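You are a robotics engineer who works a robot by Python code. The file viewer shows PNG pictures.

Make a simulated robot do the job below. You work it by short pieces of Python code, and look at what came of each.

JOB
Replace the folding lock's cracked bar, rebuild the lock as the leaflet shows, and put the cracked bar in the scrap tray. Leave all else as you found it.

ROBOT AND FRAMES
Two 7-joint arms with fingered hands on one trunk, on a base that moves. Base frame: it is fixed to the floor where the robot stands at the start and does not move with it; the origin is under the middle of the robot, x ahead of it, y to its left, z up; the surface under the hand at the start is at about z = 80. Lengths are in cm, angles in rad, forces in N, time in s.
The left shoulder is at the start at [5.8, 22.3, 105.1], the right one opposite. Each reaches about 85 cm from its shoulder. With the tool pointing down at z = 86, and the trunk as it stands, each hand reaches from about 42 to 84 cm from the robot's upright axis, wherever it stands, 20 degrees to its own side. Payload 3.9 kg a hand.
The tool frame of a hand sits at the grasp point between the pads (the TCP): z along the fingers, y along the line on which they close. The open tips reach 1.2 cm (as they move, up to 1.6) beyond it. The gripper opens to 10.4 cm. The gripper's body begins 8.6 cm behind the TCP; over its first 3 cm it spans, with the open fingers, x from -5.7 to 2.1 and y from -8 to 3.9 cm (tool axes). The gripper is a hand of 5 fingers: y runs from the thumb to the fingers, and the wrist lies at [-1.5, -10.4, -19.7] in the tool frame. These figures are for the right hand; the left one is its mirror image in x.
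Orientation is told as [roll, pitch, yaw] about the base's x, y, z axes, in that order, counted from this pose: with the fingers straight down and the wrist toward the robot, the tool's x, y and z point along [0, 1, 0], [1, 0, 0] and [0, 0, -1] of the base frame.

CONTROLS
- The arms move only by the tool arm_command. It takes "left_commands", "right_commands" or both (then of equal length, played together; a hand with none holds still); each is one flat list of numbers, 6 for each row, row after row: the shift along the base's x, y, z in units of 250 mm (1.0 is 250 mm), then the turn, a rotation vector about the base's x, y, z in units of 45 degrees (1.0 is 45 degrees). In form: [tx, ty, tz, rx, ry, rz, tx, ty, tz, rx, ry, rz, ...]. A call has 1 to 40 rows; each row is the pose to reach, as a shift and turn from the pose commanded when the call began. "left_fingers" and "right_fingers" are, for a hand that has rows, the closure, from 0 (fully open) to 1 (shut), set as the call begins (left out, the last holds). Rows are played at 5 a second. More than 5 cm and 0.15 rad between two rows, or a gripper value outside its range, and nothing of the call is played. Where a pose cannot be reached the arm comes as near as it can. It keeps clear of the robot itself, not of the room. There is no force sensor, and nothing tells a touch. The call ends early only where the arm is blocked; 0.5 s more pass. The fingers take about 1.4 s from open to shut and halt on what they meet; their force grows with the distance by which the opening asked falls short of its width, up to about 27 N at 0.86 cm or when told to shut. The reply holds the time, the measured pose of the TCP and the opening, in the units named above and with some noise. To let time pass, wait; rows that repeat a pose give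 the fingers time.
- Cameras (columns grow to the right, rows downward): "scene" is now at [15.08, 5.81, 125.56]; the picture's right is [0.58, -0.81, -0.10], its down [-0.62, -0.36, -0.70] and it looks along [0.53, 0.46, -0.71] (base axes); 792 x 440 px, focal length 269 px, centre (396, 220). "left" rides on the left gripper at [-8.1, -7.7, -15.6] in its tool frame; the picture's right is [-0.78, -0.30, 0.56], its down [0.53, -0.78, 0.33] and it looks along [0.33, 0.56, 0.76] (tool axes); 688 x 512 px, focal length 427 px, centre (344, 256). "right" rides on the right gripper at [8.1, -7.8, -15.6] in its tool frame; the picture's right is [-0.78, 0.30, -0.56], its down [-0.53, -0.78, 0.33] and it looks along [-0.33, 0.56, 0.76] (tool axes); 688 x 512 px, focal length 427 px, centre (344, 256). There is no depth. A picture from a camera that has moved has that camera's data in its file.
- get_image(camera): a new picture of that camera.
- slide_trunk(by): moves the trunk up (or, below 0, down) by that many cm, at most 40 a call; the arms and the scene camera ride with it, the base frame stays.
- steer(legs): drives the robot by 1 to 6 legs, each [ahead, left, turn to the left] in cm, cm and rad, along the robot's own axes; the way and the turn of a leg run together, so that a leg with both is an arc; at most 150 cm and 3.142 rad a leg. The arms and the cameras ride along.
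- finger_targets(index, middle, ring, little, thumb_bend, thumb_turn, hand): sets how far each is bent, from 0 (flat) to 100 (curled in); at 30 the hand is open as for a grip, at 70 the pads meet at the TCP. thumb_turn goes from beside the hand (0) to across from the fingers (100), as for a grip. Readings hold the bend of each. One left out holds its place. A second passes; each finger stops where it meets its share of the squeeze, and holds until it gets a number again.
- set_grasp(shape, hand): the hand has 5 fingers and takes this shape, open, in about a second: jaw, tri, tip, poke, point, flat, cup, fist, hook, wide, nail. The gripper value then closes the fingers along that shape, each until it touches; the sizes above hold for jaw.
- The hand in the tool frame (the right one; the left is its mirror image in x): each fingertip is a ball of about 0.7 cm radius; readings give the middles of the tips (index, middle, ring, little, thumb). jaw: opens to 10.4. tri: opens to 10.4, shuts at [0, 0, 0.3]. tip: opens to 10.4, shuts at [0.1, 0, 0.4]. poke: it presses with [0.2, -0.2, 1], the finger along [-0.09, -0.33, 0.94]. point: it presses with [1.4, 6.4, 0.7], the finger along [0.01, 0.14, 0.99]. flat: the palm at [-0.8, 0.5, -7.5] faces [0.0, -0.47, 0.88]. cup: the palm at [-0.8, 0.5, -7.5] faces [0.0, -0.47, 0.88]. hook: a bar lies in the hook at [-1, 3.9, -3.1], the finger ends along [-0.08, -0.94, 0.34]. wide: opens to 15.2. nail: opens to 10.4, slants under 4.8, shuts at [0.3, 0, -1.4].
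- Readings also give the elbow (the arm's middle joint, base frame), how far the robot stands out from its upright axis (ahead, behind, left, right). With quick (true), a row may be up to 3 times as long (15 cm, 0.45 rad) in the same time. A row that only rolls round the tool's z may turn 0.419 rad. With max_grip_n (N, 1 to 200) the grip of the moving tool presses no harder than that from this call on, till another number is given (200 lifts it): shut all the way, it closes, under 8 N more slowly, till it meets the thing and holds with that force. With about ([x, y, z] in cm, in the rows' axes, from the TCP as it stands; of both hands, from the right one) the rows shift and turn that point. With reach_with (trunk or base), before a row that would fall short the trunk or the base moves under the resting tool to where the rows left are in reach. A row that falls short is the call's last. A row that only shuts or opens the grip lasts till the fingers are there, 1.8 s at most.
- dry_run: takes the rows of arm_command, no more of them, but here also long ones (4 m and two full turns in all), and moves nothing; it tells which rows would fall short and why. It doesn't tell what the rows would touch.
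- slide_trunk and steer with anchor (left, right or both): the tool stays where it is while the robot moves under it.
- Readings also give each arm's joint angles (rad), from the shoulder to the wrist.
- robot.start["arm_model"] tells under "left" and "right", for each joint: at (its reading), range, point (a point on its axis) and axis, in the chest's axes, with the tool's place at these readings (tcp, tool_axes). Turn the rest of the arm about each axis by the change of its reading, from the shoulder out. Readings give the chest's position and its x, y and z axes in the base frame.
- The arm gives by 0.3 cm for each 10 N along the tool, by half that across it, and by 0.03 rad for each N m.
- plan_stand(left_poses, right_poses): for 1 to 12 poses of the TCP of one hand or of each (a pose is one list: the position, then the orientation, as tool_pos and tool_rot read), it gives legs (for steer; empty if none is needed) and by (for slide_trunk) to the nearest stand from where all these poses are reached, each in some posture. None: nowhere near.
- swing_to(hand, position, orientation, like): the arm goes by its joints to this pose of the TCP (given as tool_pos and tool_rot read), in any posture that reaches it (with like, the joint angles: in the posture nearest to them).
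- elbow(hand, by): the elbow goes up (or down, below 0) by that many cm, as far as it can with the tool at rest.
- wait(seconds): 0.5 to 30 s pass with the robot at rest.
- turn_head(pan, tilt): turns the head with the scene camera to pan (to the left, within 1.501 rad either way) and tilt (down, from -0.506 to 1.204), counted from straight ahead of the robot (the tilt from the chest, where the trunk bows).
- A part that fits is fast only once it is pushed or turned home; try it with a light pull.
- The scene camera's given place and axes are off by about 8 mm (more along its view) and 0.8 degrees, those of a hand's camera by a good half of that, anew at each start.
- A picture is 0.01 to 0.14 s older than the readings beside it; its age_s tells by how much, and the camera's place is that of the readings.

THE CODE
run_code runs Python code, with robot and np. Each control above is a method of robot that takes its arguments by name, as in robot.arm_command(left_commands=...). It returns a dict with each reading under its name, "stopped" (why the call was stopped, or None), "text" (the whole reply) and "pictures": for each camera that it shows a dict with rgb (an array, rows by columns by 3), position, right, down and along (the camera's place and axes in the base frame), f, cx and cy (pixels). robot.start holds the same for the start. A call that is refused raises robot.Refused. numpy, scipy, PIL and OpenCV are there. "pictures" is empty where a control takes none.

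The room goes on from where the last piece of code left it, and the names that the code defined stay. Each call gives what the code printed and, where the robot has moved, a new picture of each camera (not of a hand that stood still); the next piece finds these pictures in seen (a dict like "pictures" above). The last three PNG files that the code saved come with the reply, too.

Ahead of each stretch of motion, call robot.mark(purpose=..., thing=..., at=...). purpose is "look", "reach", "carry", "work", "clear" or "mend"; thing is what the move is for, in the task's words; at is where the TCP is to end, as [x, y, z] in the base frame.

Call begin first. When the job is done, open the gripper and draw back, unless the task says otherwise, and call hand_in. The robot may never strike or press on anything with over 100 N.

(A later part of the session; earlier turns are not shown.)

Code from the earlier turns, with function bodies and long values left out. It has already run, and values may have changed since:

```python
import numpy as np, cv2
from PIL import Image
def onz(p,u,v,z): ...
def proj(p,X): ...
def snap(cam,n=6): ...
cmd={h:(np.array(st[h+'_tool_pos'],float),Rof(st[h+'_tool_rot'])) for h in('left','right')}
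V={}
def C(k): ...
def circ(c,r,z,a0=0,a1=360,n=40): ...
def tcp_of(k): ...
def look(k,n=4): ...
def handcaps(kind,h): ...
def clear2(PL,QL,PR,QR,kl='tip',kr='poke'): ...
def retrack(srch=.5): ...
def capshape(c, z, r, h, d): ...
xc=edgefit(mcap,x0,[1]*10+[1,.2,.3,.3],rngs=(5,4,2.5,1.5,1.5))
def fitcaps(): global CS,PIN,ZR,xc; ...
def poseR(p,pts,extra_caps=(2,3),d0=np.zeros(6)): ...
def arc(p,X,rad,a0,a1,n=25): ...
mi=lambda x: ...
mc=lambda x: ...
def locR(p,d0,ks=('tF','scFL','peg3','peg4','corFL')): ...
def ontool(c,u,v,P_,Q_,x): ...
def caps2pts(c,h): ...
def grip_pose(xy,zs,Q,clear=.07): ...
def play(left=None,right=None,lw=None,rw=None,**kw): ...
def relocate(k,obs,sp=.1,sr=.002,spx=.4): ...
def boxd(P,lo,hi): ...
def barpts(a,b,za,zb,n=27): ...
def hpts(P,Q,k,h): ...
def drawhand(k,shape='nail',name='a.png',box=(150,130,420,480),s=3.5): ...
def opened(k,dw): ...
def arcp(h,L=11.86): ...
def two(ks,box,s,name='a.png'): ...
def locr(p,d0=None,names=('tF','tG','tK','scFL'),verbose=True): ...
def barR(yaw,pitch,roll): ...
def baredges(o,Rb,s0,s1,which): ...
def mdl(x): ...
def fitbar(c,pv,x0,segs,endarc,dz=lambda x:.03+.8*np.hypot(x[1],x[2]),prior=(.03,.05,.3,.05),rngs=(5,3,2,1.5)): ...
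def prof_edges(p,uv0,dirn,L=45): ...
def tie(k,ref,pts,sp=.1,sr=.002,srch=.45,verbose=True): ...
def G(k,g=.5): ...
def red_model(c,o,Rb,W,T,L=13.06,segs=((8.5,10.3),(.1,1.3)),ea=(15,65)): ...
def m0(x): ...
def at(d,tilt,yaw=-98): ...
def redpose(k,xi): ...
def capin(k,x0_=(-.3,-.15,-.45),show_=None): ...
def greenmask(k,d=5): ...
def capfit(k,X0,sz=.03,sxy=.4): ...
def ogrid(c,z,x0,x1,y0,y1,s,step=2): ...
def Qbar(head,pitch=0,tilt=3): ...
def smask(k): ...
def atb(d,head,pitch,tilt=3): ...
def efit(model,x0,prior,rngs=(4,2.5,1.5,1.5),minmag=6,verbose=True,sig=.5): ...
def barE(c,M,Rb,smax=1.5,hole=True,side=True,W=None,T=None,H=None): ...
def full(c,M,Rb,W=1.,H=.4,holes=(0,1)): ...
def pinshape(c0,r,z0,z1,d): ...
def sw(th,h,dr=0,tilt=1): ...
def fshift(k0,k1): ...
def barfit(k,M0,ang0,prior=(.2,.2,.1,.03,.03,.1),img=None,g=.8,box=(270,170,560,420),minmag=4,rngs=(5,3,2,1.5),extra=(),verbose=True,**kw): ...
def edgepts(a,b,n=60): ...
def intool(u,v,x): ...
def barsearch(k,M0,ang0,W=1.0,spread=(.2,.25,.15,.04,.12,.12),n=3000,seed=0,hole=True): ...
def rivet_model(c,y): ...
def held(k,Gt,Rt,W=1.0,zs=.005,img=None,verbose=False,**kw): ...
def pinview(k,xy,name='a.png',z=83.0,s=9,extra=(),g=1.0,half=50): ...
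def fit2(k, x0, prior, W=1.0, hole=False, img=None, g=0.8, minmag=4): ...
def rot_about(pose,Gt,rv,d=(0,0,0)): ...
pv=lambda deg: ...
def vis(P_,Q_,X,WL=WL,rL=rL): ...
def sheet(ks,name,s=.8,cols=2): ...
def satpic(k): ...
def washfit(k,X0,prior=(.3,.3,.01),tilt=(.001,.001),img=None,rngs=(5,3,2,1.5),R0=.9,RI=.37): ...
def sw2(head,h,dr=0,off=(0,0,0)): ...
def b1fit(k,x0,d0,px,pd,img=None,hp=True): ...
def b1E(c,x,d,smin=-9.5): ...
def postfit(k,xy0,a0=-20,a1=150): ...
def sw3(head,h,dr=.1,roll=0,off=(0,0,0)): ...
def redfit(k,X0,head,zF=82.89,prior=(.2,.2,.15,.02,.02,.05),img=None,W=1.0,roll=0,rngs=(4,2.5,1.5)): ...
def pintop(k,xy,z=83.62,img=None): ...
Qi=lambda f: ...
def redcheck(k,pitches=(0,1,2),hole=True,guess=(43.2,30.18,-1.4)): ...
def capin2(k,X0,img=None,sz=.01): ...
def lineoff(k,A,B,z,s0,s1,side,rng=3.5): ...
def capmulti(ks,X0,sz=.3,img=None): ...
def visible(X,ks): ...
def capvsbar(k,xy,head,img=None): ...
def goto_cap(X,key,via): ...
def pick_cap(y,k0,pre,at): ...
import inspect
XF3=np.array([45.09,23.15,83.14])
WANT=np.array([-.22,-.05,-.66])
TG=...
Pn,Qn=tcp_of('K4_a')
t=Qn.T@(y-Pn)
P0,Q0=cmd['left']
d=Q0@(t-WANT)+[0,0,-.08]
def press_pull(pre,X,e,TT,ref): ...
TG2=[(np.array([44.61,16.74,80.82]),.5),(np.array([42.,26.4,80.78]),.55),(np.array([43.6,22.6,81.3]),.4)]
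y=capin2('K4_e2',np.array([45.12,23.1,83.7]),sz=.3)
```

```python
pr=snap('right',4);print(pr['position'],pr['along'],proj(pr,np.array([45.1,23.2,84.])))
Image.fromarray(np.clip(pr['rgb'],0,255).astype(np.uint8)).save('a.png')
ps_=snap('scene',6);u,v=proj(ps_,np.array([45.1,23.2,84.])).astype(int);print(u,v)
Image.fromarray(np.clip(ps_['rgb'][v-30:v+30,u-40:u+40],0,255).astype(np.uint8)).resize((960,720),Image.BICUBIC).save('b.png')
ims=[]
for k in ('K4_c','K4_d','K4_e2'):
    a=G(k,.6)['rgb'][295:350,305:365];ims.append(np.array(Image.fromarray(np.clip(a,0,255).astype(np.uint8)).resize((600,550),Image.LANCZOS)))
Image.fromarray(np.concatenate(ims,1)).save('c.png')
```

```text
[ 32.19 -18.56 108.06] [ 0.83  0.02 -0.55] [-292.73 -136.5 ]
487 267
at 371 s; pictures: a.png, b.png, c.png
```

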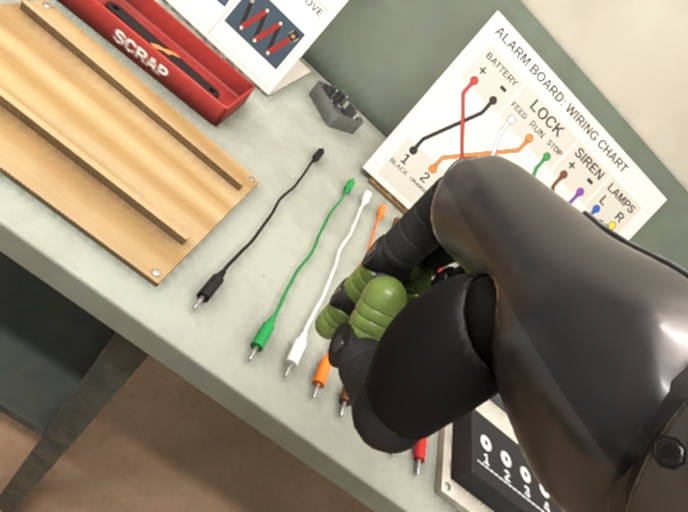

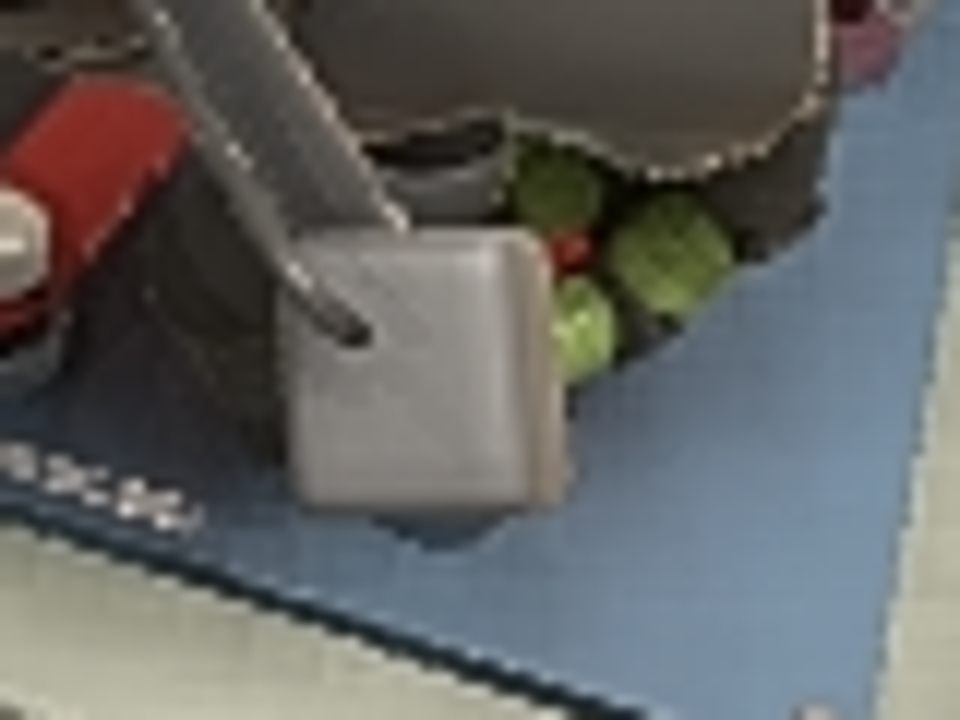

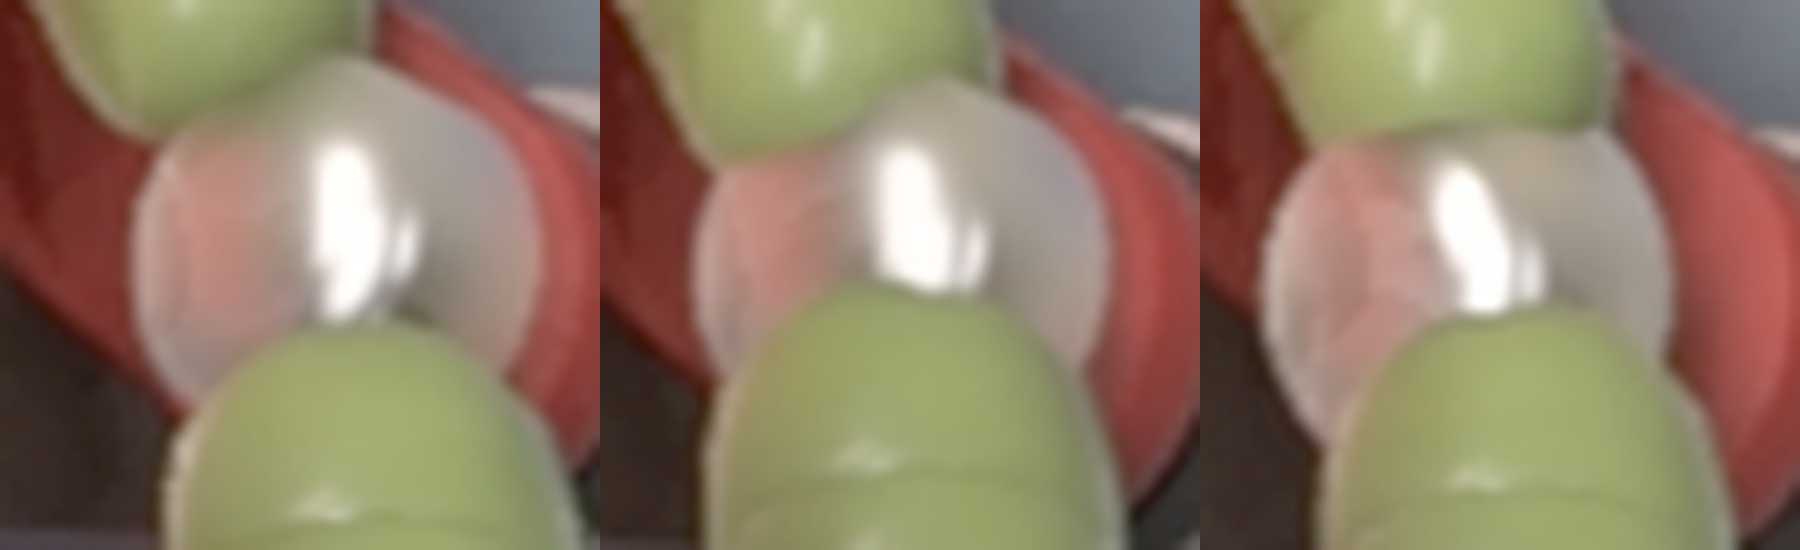

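```python
robot.mark(purpose='mend',thing='cap',at=[45.3,23.2,82.4])
P0,Q0=cmd['left']
r=play(left=[(P0+[-.02,0,-h],Q0) for h in (.15,.35,.5)],max_grip_n=6)
look('K4_f');tie('K4_f','K4_b',TG2,verbose=False)
for z in (83.15,83.35):y=capin2('K4_f',np.array([45.12,23.15,z]),'a.png',sz=.003)
two(['K4_e2','K4_f'],(295,275,385,365),9,'b.png')
```

```text
t 372.3 stopped None pos [45.21 23.15 82.51] err [-0.21 -0.33  0.03] rot [-0.001, -0.016, -0.525] w 0.41 tips [-0.36, 0.7, -1.33] [-0.32, -1.32, -1.49] chest [3.25, 7.94, 105.8]
K4_f feat 0 rms 0 tcp [45.22 23.13 82.53] rpy [-0.0016, -0.0163, -0.5265] err [-0.2  -0.36  0.04]
K4_f [ 0.2  0.  -0.1 -0.1] tcp [45.15 23.05 82.5 ] err [-0.27 -0.43  0.02] rpy [-0.0012, -0.0158, -0.5277]
fit [45.351, 23.455, 83.15] sd [0.007, 0.009, 0.003] n 28 mad px 0.2
   cap [45.35 23.46 83.15] tool [ 0.45 -0.02 -0.65]
fit [45.178, 23.399, 83.35] sd [0.007, 0.008, 0.003] n 29 mad px 0.18
   cap [45.18 23.4  83.35] tool [ 0.32 -0.14 -0.86]
at 373 s; pictures: scene, left, a.png, b.png
```

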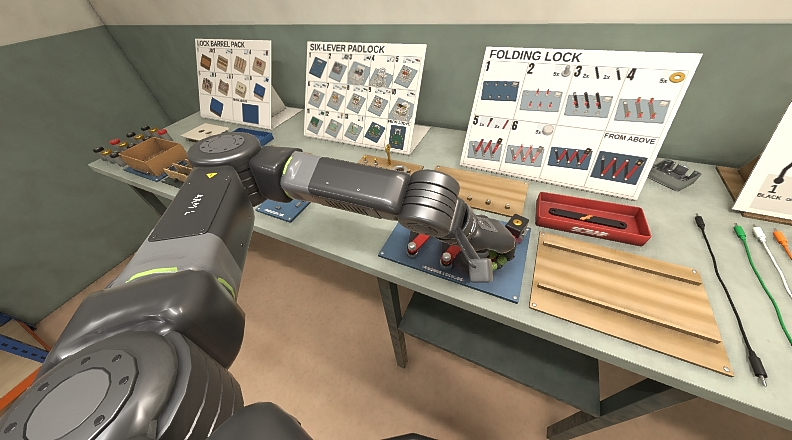

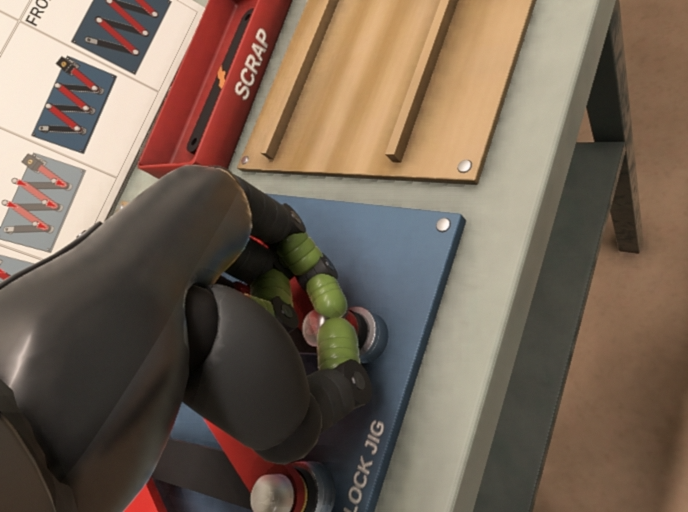

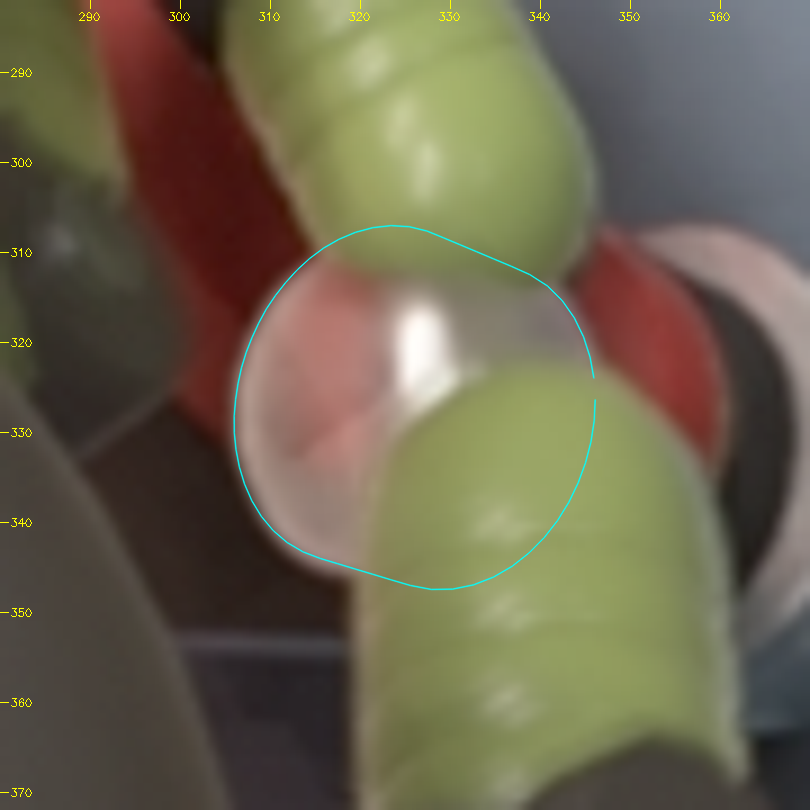

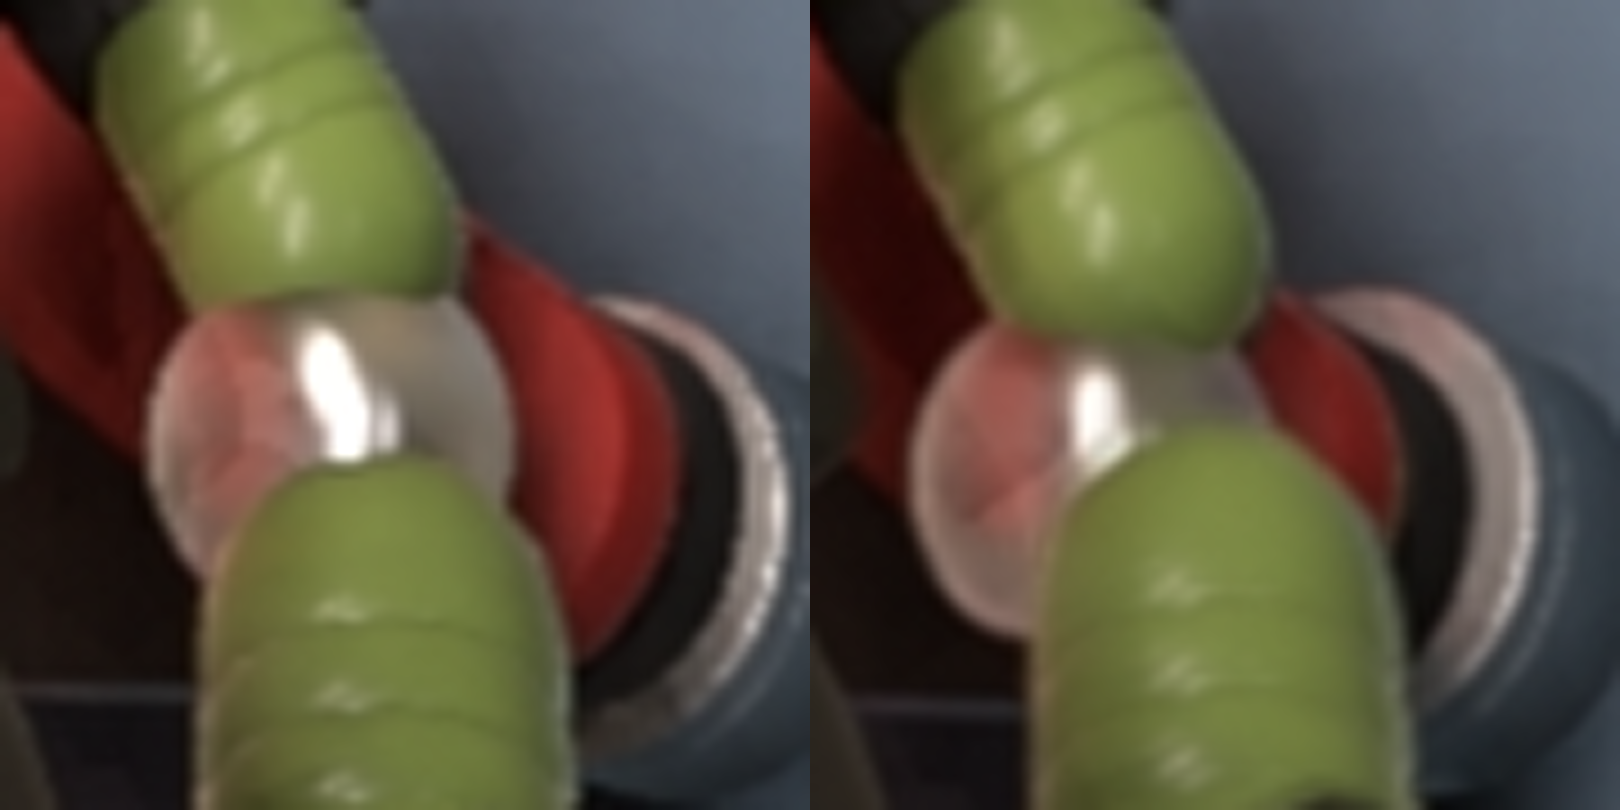

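```python
P0,Q0=cmd['left'];P1=np.array([45.47,23.50,82.68])
r=play(left=[(P0,Q0)]*2+[(P0+(P1-P0)*f,Q0) for f in (.5,1,1)],lw=2.3)
look('K4_g');tie('K4_g','K4_b',TG2,verbose=False)
y=capin2('K4_g',XF3,sz=.3);y=capin2('K4_g',XF3,'a.png',sz=.003)
two(['K4_b','K4_g'],(290,270,400,380),7,'b.png')
```

```text
t 376.7 stopped None pos [45.43 23.26 82.56] err [-0.04 -0.24 -0.12] rot [-0.001, -0.013, -0.525] w 2.23 tips [-0.25, 1.8, -1.26] [-0.23, -1.91, -1.5] chest [3.36, 8.02, 105.44]
K4_g feat 0 rms 0 tcp [45.4  23.28 82.58] rpy [-0.0016, -0.0121, -0.5252] err [-0.07 -0.22 -0.1 ]
K4_g [ 0.   0.1  0.1  0.2 -0.  -0.4] tcp [45.25 23.21 82.54] err [-0.22 -0.29 -0.14] rpy [-0.0014, -0.0117, -0.5248]
fit [44.829, 23.173, 83.575] sd [0.029, 0.008, 0.038] n 51 mad px 0.14
   cap [44.83 23.17 83.57] tool [-0.25 -0.33 -1.04]
fit [44.83, 23.174, 83.573] sd [0.029, 0.008, 0.038] n 51 mad px 0.14
   cap [44.83 23.17 83.57] tool [-0.24 -0.33 -1.03]
at 377 s; pictures: scene, left, a.png, b.png
```

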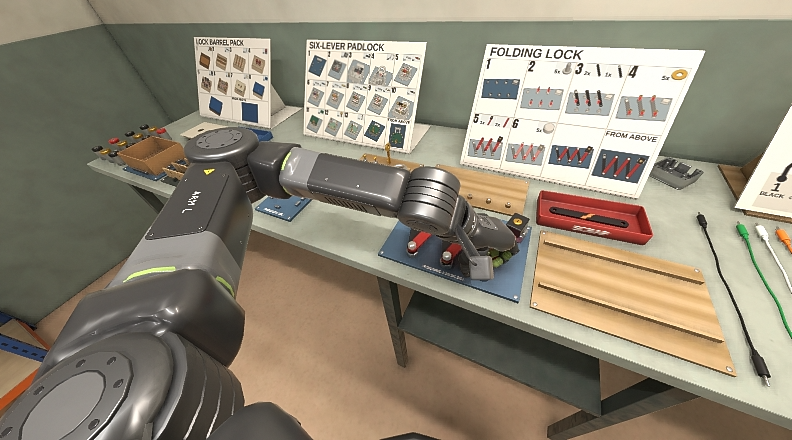

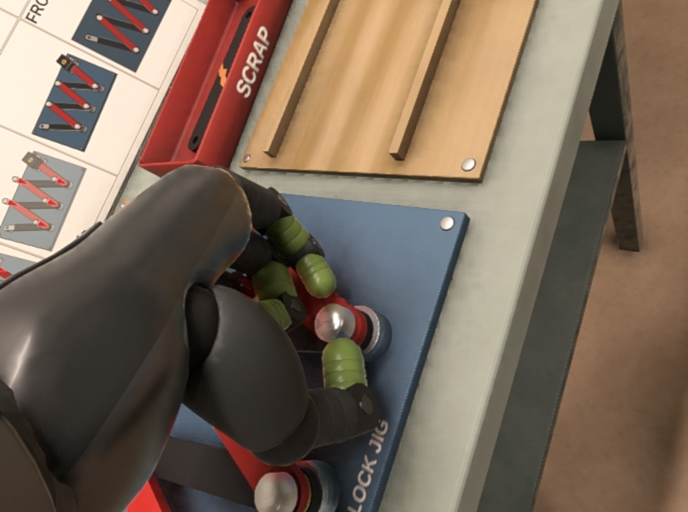

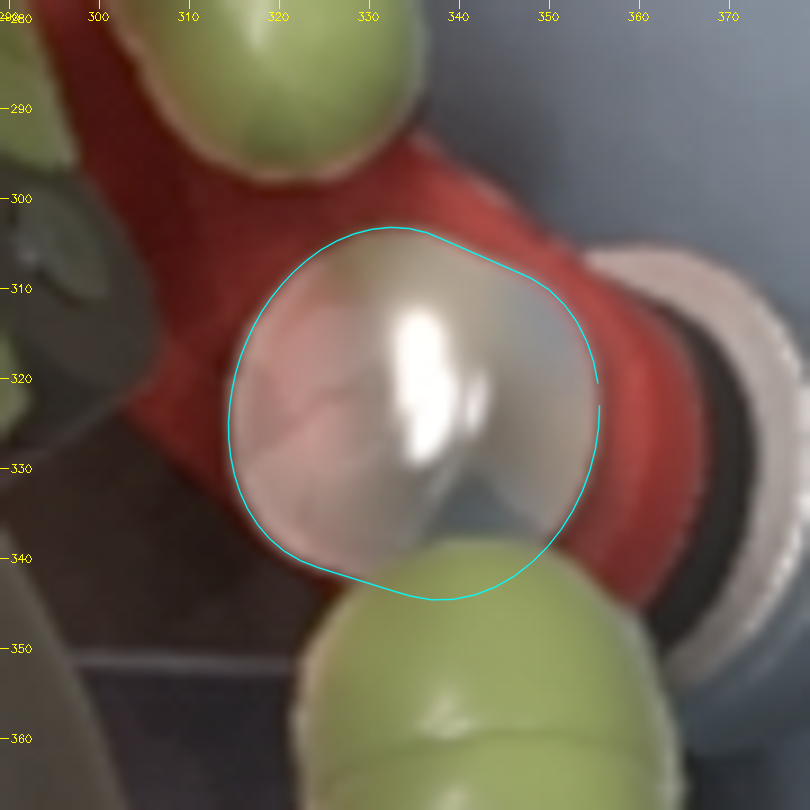

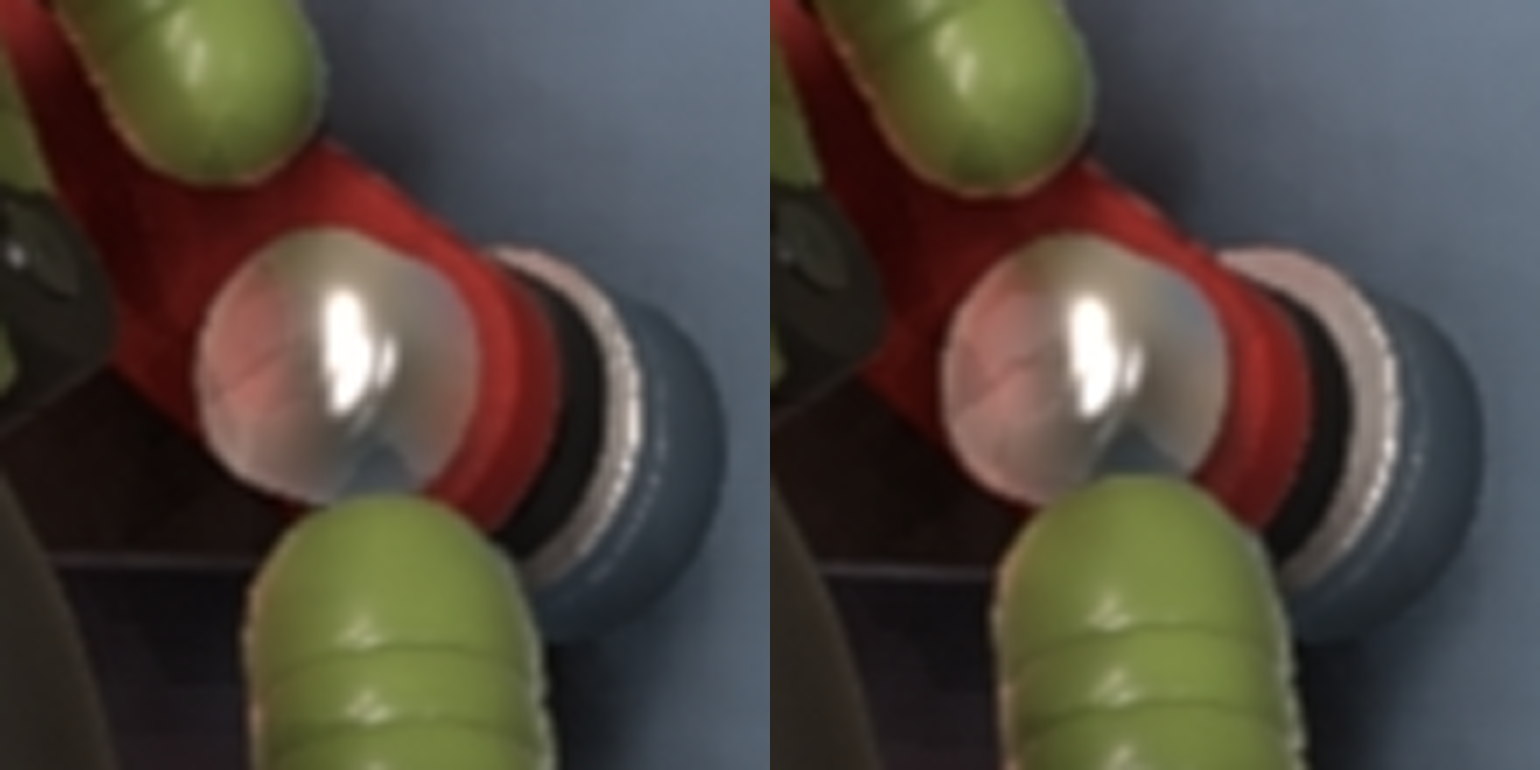

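```python
P0,Q0=cmd['left'];P1=P0+Q0@np.array([.24,-.02,-.04])
r=play(left=[(P1,Q0)]*2)
look('K4_h');tie('K4_h','K4_b',TG2,verbose=False);y=capin2('K4_h',np.array([45.14,23.26,83.15]),sz=.001)
Pn,Qn=tcp_of('K4_h');t=Qn.T@(y-Pn);e=t-np.array([-.22,-.05,-.56]);print(e)
assert np.abs(e).max()<.2
P1=P1+Q0@(e*np.array([.8,.5,.8]))
r=play(left=[(P1,Q0)]*5,lw=0,max_grip_n=6)
look('K4_i');tie('K4_i','K4_b',TG2,verbose=False);y=capin2('K4_i',y,sz=.001)
two(['K4_h','K4_i'],(290,270,400,380),7,'b.png')
```

```text
t 377.6 stopped None pos [45.64 23.69 82.65] err [ 0.07 -0.03 -0.07] rot [-0.001, -0.013, -0.525] w 2.38 tips [-0.18, 1.91, -1.34] [-0.23, -1.91, -1.5] chest [3.36, 8.03, 105.44]
K4_h feat 0 rms 0 tcp [45.64 23.67 82.64] rpy [-0.0011, -0.013, -0.5244] err [ 0.06 -0.05 -0.08]
K4_h [-0.   0.1 -0.   0.2  0.1 -0.4] tcp [45.44 23.52 82.59] err [-0.13 -0.2  -0.13] rpy [-0.0008, -0.0125, -0.5243]
fit [45.146, 23.222, 83.15] sd [0.008, 0.004, 0.001] n 53 mad px 0.4
   cap [45.15 23.22 83.15] tool [-0.4  -0.1  -0.56]
[-0.18 -0.05 -0.  ]
t 379.0 stopped None pos [45.56 23.55 82.54] err [ 0.08 -0.05 -0.18] rot [-0.003, -0.013, -0.525] w 1.07 tips [-0.29, 1.07, -1.42] [-0.39, -1.47, -1.48] chest [3.36, 8.03, 105.45]
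K4_i feat 0 rms 0 tcp [45.53 23.52 82.57] rpy [-0.0027, -0.0124, -0.5252] err [ 0.05 -0.08 -0.14]
K4_i [-0.   0.   0.   0.2 -0.  -0.2] tcp [45.36 23.37 82.6 ] err [-0.12 -0.23 -0.12] rpy [-0.0028, -0.0123, -0.5246]
fit [45.203, 23.104, 83.15] sd [0.009, 0.007, 0.001] n 37 mad px 0.47
   cap [45.2  23.1  83.15] tool [-0.31  0.01 -0.55]
at 379 s; pictures: scene, left, b.png
```

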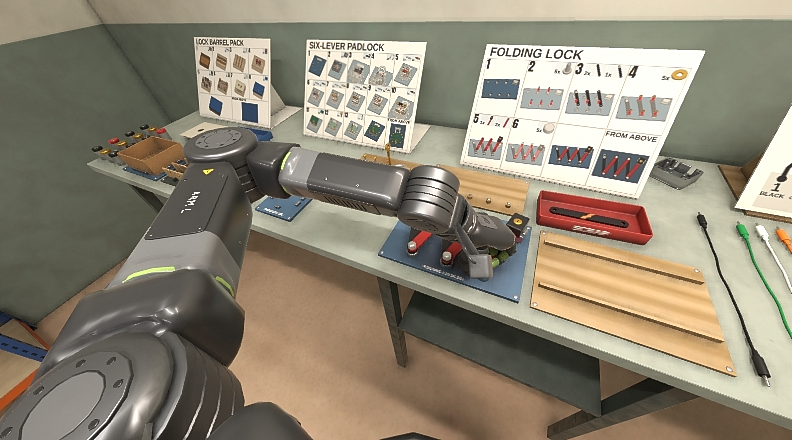

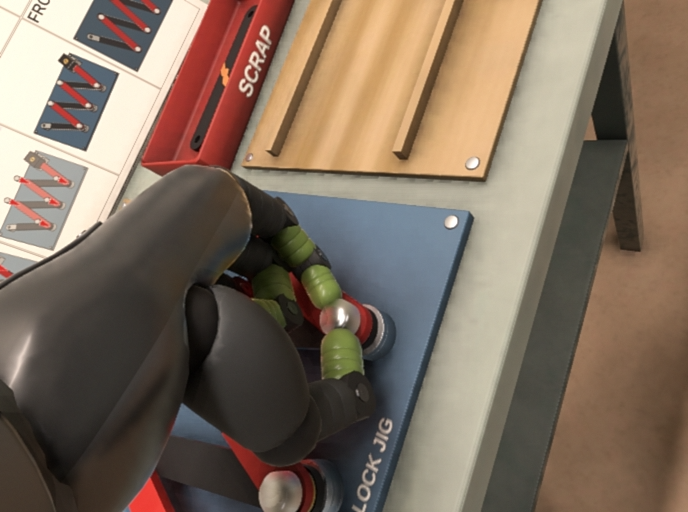

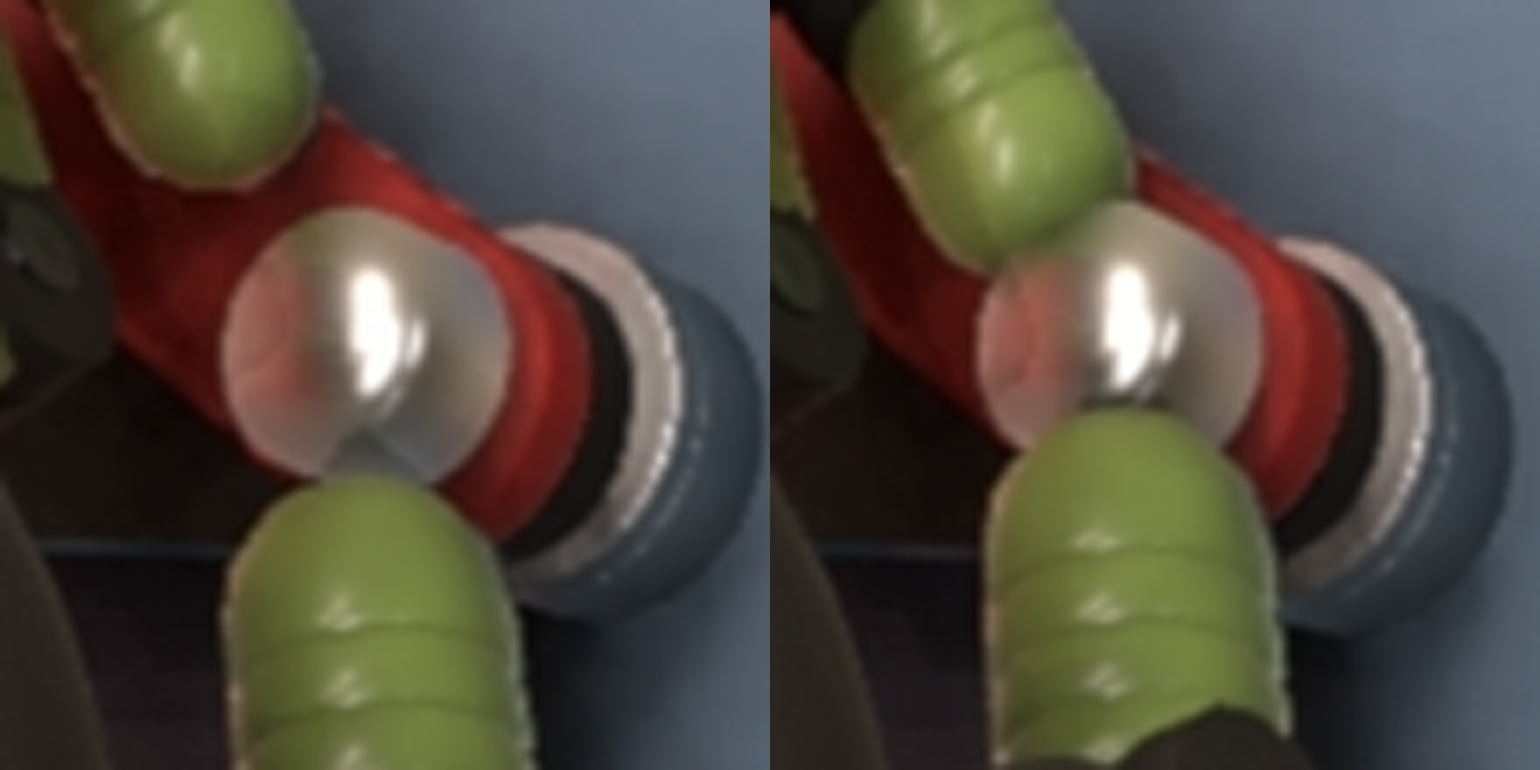

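```python
P1,Q0=cmd['left'];PF3G=P1.copy();Pn,Qn=tcp_of('K4_i');GK=Qn.T@(y-Pn)
r=play(left=[(P1+[0,0,h],Q0) for h in (.25,.55,1.0,1.8,2.6,2.9)])
look('K4_j');tie('K4_j','K4_b',TG2)
Pn,Qn=tcp_of('K4_j');y=capin2('K4_j',Pn+Qn@GK,sz=.005)
pinview('K4_j',XF3[:2],'a.png',extra=[(proj(C('K4_j'),circ(XF3[:2],1.0,83.14,0,360,50)),(0,255,0))])
x,im=pintop('K4_j',XF3[:2]);print(x)
two(['K3_e','K4_j'],(330,280,440,390),7,'b.png')
```

```text
t 380.9 stopped None pos [45.25 23.41 85.33] err [-0.23 -0.19 -0.29] rot [-0.001, -0.013, -0.525] w 0.94 tips [-0.2, 1.14, -1.3] [-0.39, -1.47, -1.48] chest [3.36, 8.02, 105.44]
K4_j feat 1 rms 0.04 tcp [45.3  23.44 85.33] rpy [-0.0013, -0.0126, -0.5236] err [-0.17 -0.16 -0.29]
   [44.61 16.74 80.82] [-0.4  0.7] 0.995
   [42.   26.4  80.78] [-0.4 -0.8] 0.633
   [43.6 22.6 81.3] [-0.7  0.4] 0.995
K4_j [-0.1 -0.1  0.1  0. ] tcp [45.29 23.4  85.34] err [-0.19 -0.2  -0.28] rpy [-0.0015, -0.0128, -0.5228]
fit [45.111, 23.11, 85.888] sd [0.011, 0.006, 0.006] n 34 mad px 0.43
   cap [45.11 23.11 85.89] tool [-0.34  0.   -0.55]
[45.15 23.21]
at 381 s; pictures: scene, left, a.png, tmp.png, b.png
```

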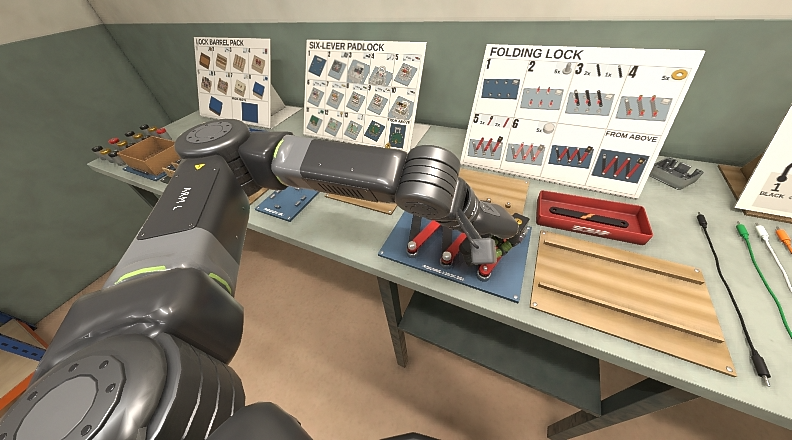

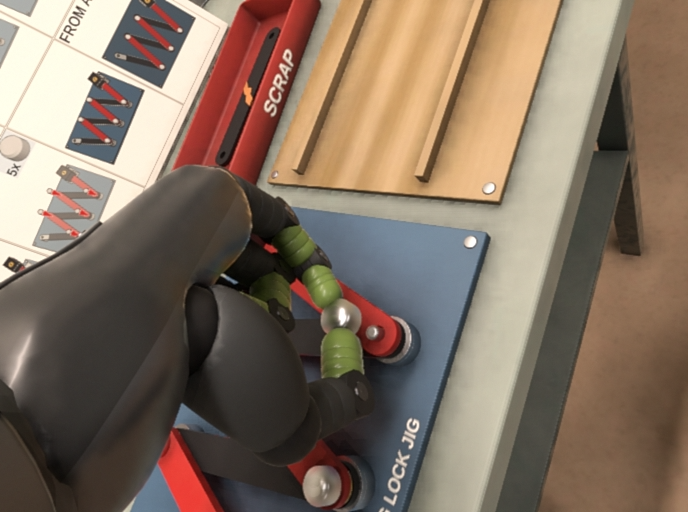

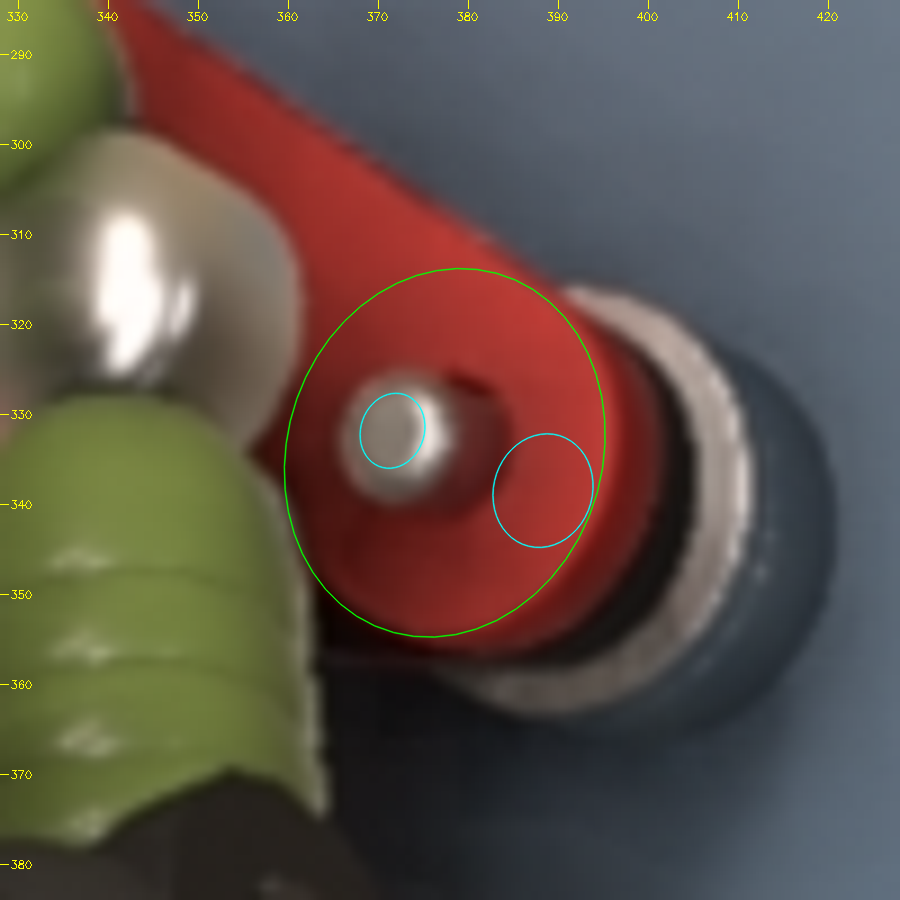

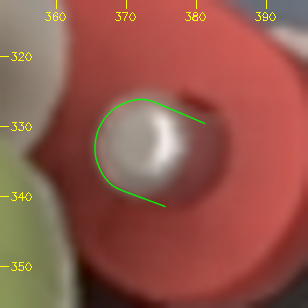

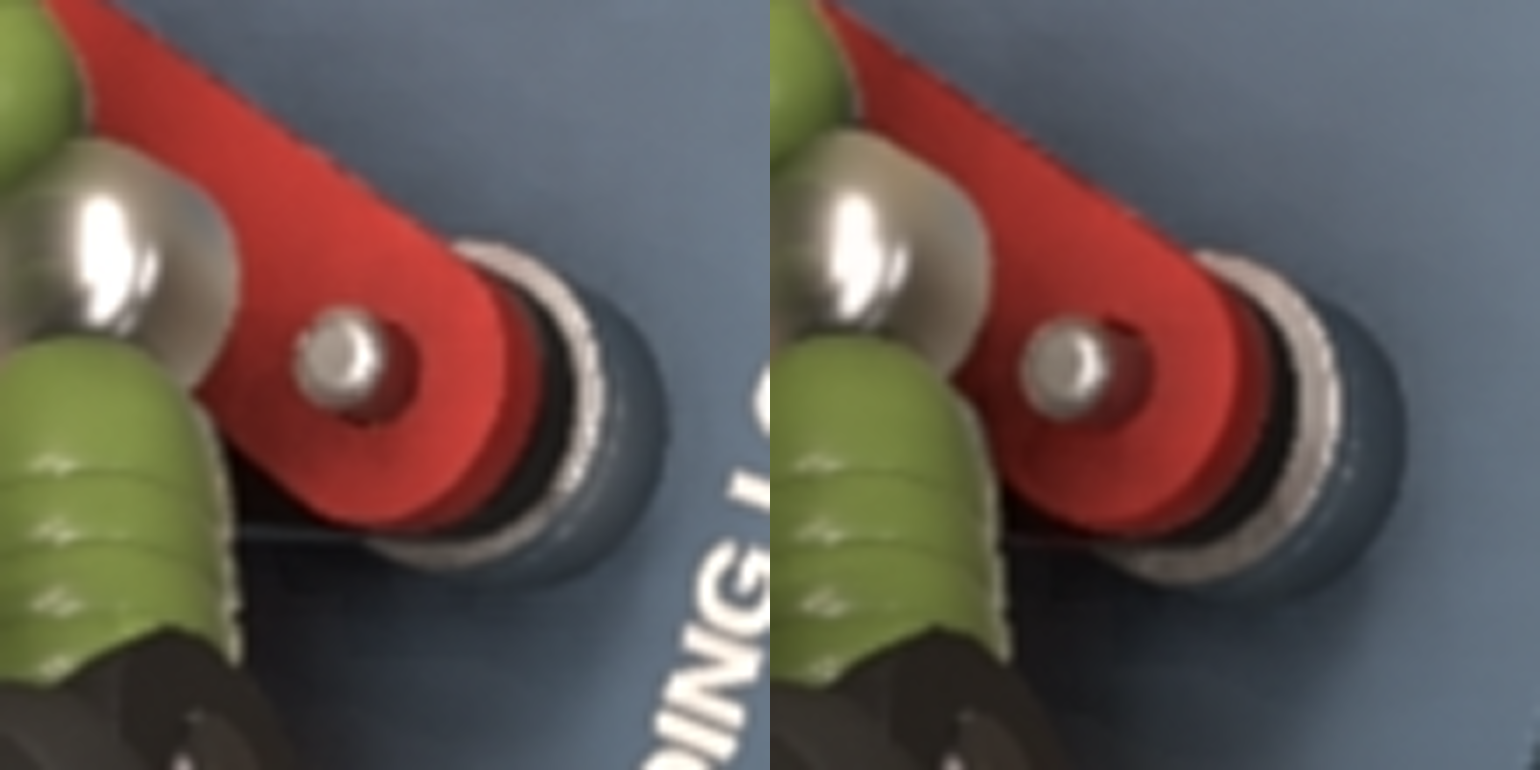

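```python
for k,g in (('K3_e',[-.48,-.16,-.59]),('K3_f',[-.48,-.16,-.59]),('K2_f',[-.21,.04,-.55]),('K4_j',[-.34,0,-.55]),('K4_i',[-.34,0,-.55]),('K3_i',[-.34,0,-.55]),('K4_c',[-.25,-.06,-.63]),('K2_j',[-.26,-.08,-.6]),('K3_n',[-.2,0,-.69])):
    Pn,Qn=tcp_of(k);print(k,V[k]['r']['left_grip_width']);capin2(k,Pn+Qn@np.array(g),sz=.5)
print(onz(C('K4_j'),372.3,332.6,83.6))
```

```text
K3_e 0.89
fit [42.98, 30.244, 86.331] sd [0.033, 0.008, 0.043] n 35 mad px 0.07
   cap [42.98 30.24 86.33] tool [-0.52 -0.2  -0.67]
K3_f 0.89
fit [42.997, 30.073, 83.943] sd [0.032, 0.008, 0.042] n 36 mad px 0.08
   cap [43.   30.07 83.94] tool [-0.54 -0.24 -0.72]
K2_f 1.12
fit [56.435, 29.782, 83.729] sd [0.082, 0.014, 0.114] n 29 mad px 0.18
   cap [56.44 29.78 83.73] tool [-0.16  0.13 -0.37]
K4_j 0.94
fit [44.837, 23.062, 86.219] sd [0.032, 0.009, 0.043] n 35 mad px 0.08
   cap [44.84 23.06 86.22] tool [-0.52 -0.21 -0.88]
K4_i 1.07
fit [44.928, 23.057, 83.521] sd [0.035, 0.009, 0.046] n 37 mad px 0.12
   cap [44.93 23.06 83.52] tool [-0.49 -0.2  -0.92]
K3_i 0.98
fit [42.938, 30.032, 83.466] sd [0.033, 0.007, 0.042] n 35 mad px 0.08
   cap [42.94 30.03 83.47] tool [-0.51 -0.17 -0.87]
K4_c 1.0
fit [44.846, 23.08, 83.404] sd [0.036, 0.008, 0.046] n 36 mad px 0.11
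   cap [44.85 23.08 83.4 ] tool [-0.39 -0.22 -0.9 ]
K2_j 0.95
fit [56.134, 29.867, 83.193] sd [0.04, 0.009, 0.051] n 34 mad px 0.14
   cap [56.13 29.87 83.19] tool [-0.28 -0.11 -0.64]
K3_n 1.16
fit [43.026, 30.057, 83.348] sd [0.035, 0.008, 0.045] n 37 mad px 0.11
   cap [43.03 30.06 83.35] tool [-0.31 -0.13 -0.9 ]
[45.06 23.17 83.6 ]
at 381 s; pictures: none, as the robot has not moved
```

```python
robot.mark(purpose='carry',thing='cap',at=[45.4,23.5,82.6])
XP=np.array([45.10,23.19]);GK=np.array([-.43,-.11,-.72])
P0,Q0=cmd['left'];Pn,Qn=tcp_of('K4_j');d=np.r_[XP,84.0]-(Pn+Qn@GK)+[0,0,-.15]
r=play(left=[(P0+d*np.array([g,g,f]),Q0) for g,f in ((.6,.4),(1,.8),(1,1))])
look('K4_k');tie('K4_k','K4_b',TG2,verbose=False);Pn,Qn=tcp_of('K4_k');y=capin2('K4_k',Pn+Qn@GK,'a.png',sz=.002)
e=XP-y[:2];print(e,y)
if np.abs(e).max()<.25:
    P0,Q0=cmd['left'];d=np.r_[e*.6,0];H=y[2]-83.32
    r=play(left=[(P0+d+[0,0,-h*H],Q0) for h in (.08,.3,.68,1)])
    look('K4_l');tie('K4_l','K4_b',TG2,verbose=False);Pn,Qn=tcp_of('K4_l');y=capin2('K4_l',Pn+Qn@GK,'a.png',sz=.002)
    two(['K4_k','K4_l'],(290,270,400,380),7,'b.png')
```

```text
t 382.3 stopped None pos [45.51 23.64 83.06] err [-0.1  -0.06 -0.35] rot [-0.001, -0.013, -0.525] w 0.93 tips [-0.2, 1.14, -1.3] [-0.39, -1.47, -1.48] chest [3.36, 8.03, 105.45]
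K4_k feat 0 rms 0 tcp [45.54 23.6  83.13] rpy [-0.0017, -0.0129, -0.5254] err [-0.06 -0.1  -0.28]
K4_k [ 0.  -0.1  0.   0. ] tcp [45.45 23.46 83.13] err [-0.15 -0.24 -0.28] rpy [-0.002, -0.0129, -0.5254]
fit [45.128, 23.146, 83.851] sd [0.01, 0.006, 0.002] n 36 mad px 0.3
   cap [45.13 23.15 83.85] tool [-0.44 -0.12 -0.72]
[-0.03  0.04] [45.13 23.15 83.85]
t 383.4 stopped None pos [45.52 23.65 82.83] err [-0.07 -0.08 -0.05] rot [-0.001, -0.013, -0.525] w 0.93 tips [-0.2, 1.14, -1.3] [-0.39, -1.47, -1.48] chest [3.36, 8.03, 105.44]
K4_l feat 0 rms 0 tcp [45.5  23.59 82.82] rpy [-0.0017, -0.0125, -0.5261] err [-0.09 -0.14 -0.06]
K4_l [ 0.   0.   0.  -0.1] tcp [45.42 23.44 82.7 ] err [-0.17 -0.29 -0.18] rpy [-0.0016, -0.0124, -0.5262]
fit [45.096, 23.13, 83.423] sd [0.009, 0.006, 0.002] n 37 mad px 0.29
   cap [45.1  23.13 83.42] tool [-0.44 -0.12 -0.72]
at 383 s; pictures: scene, left, a.png, b.png
```

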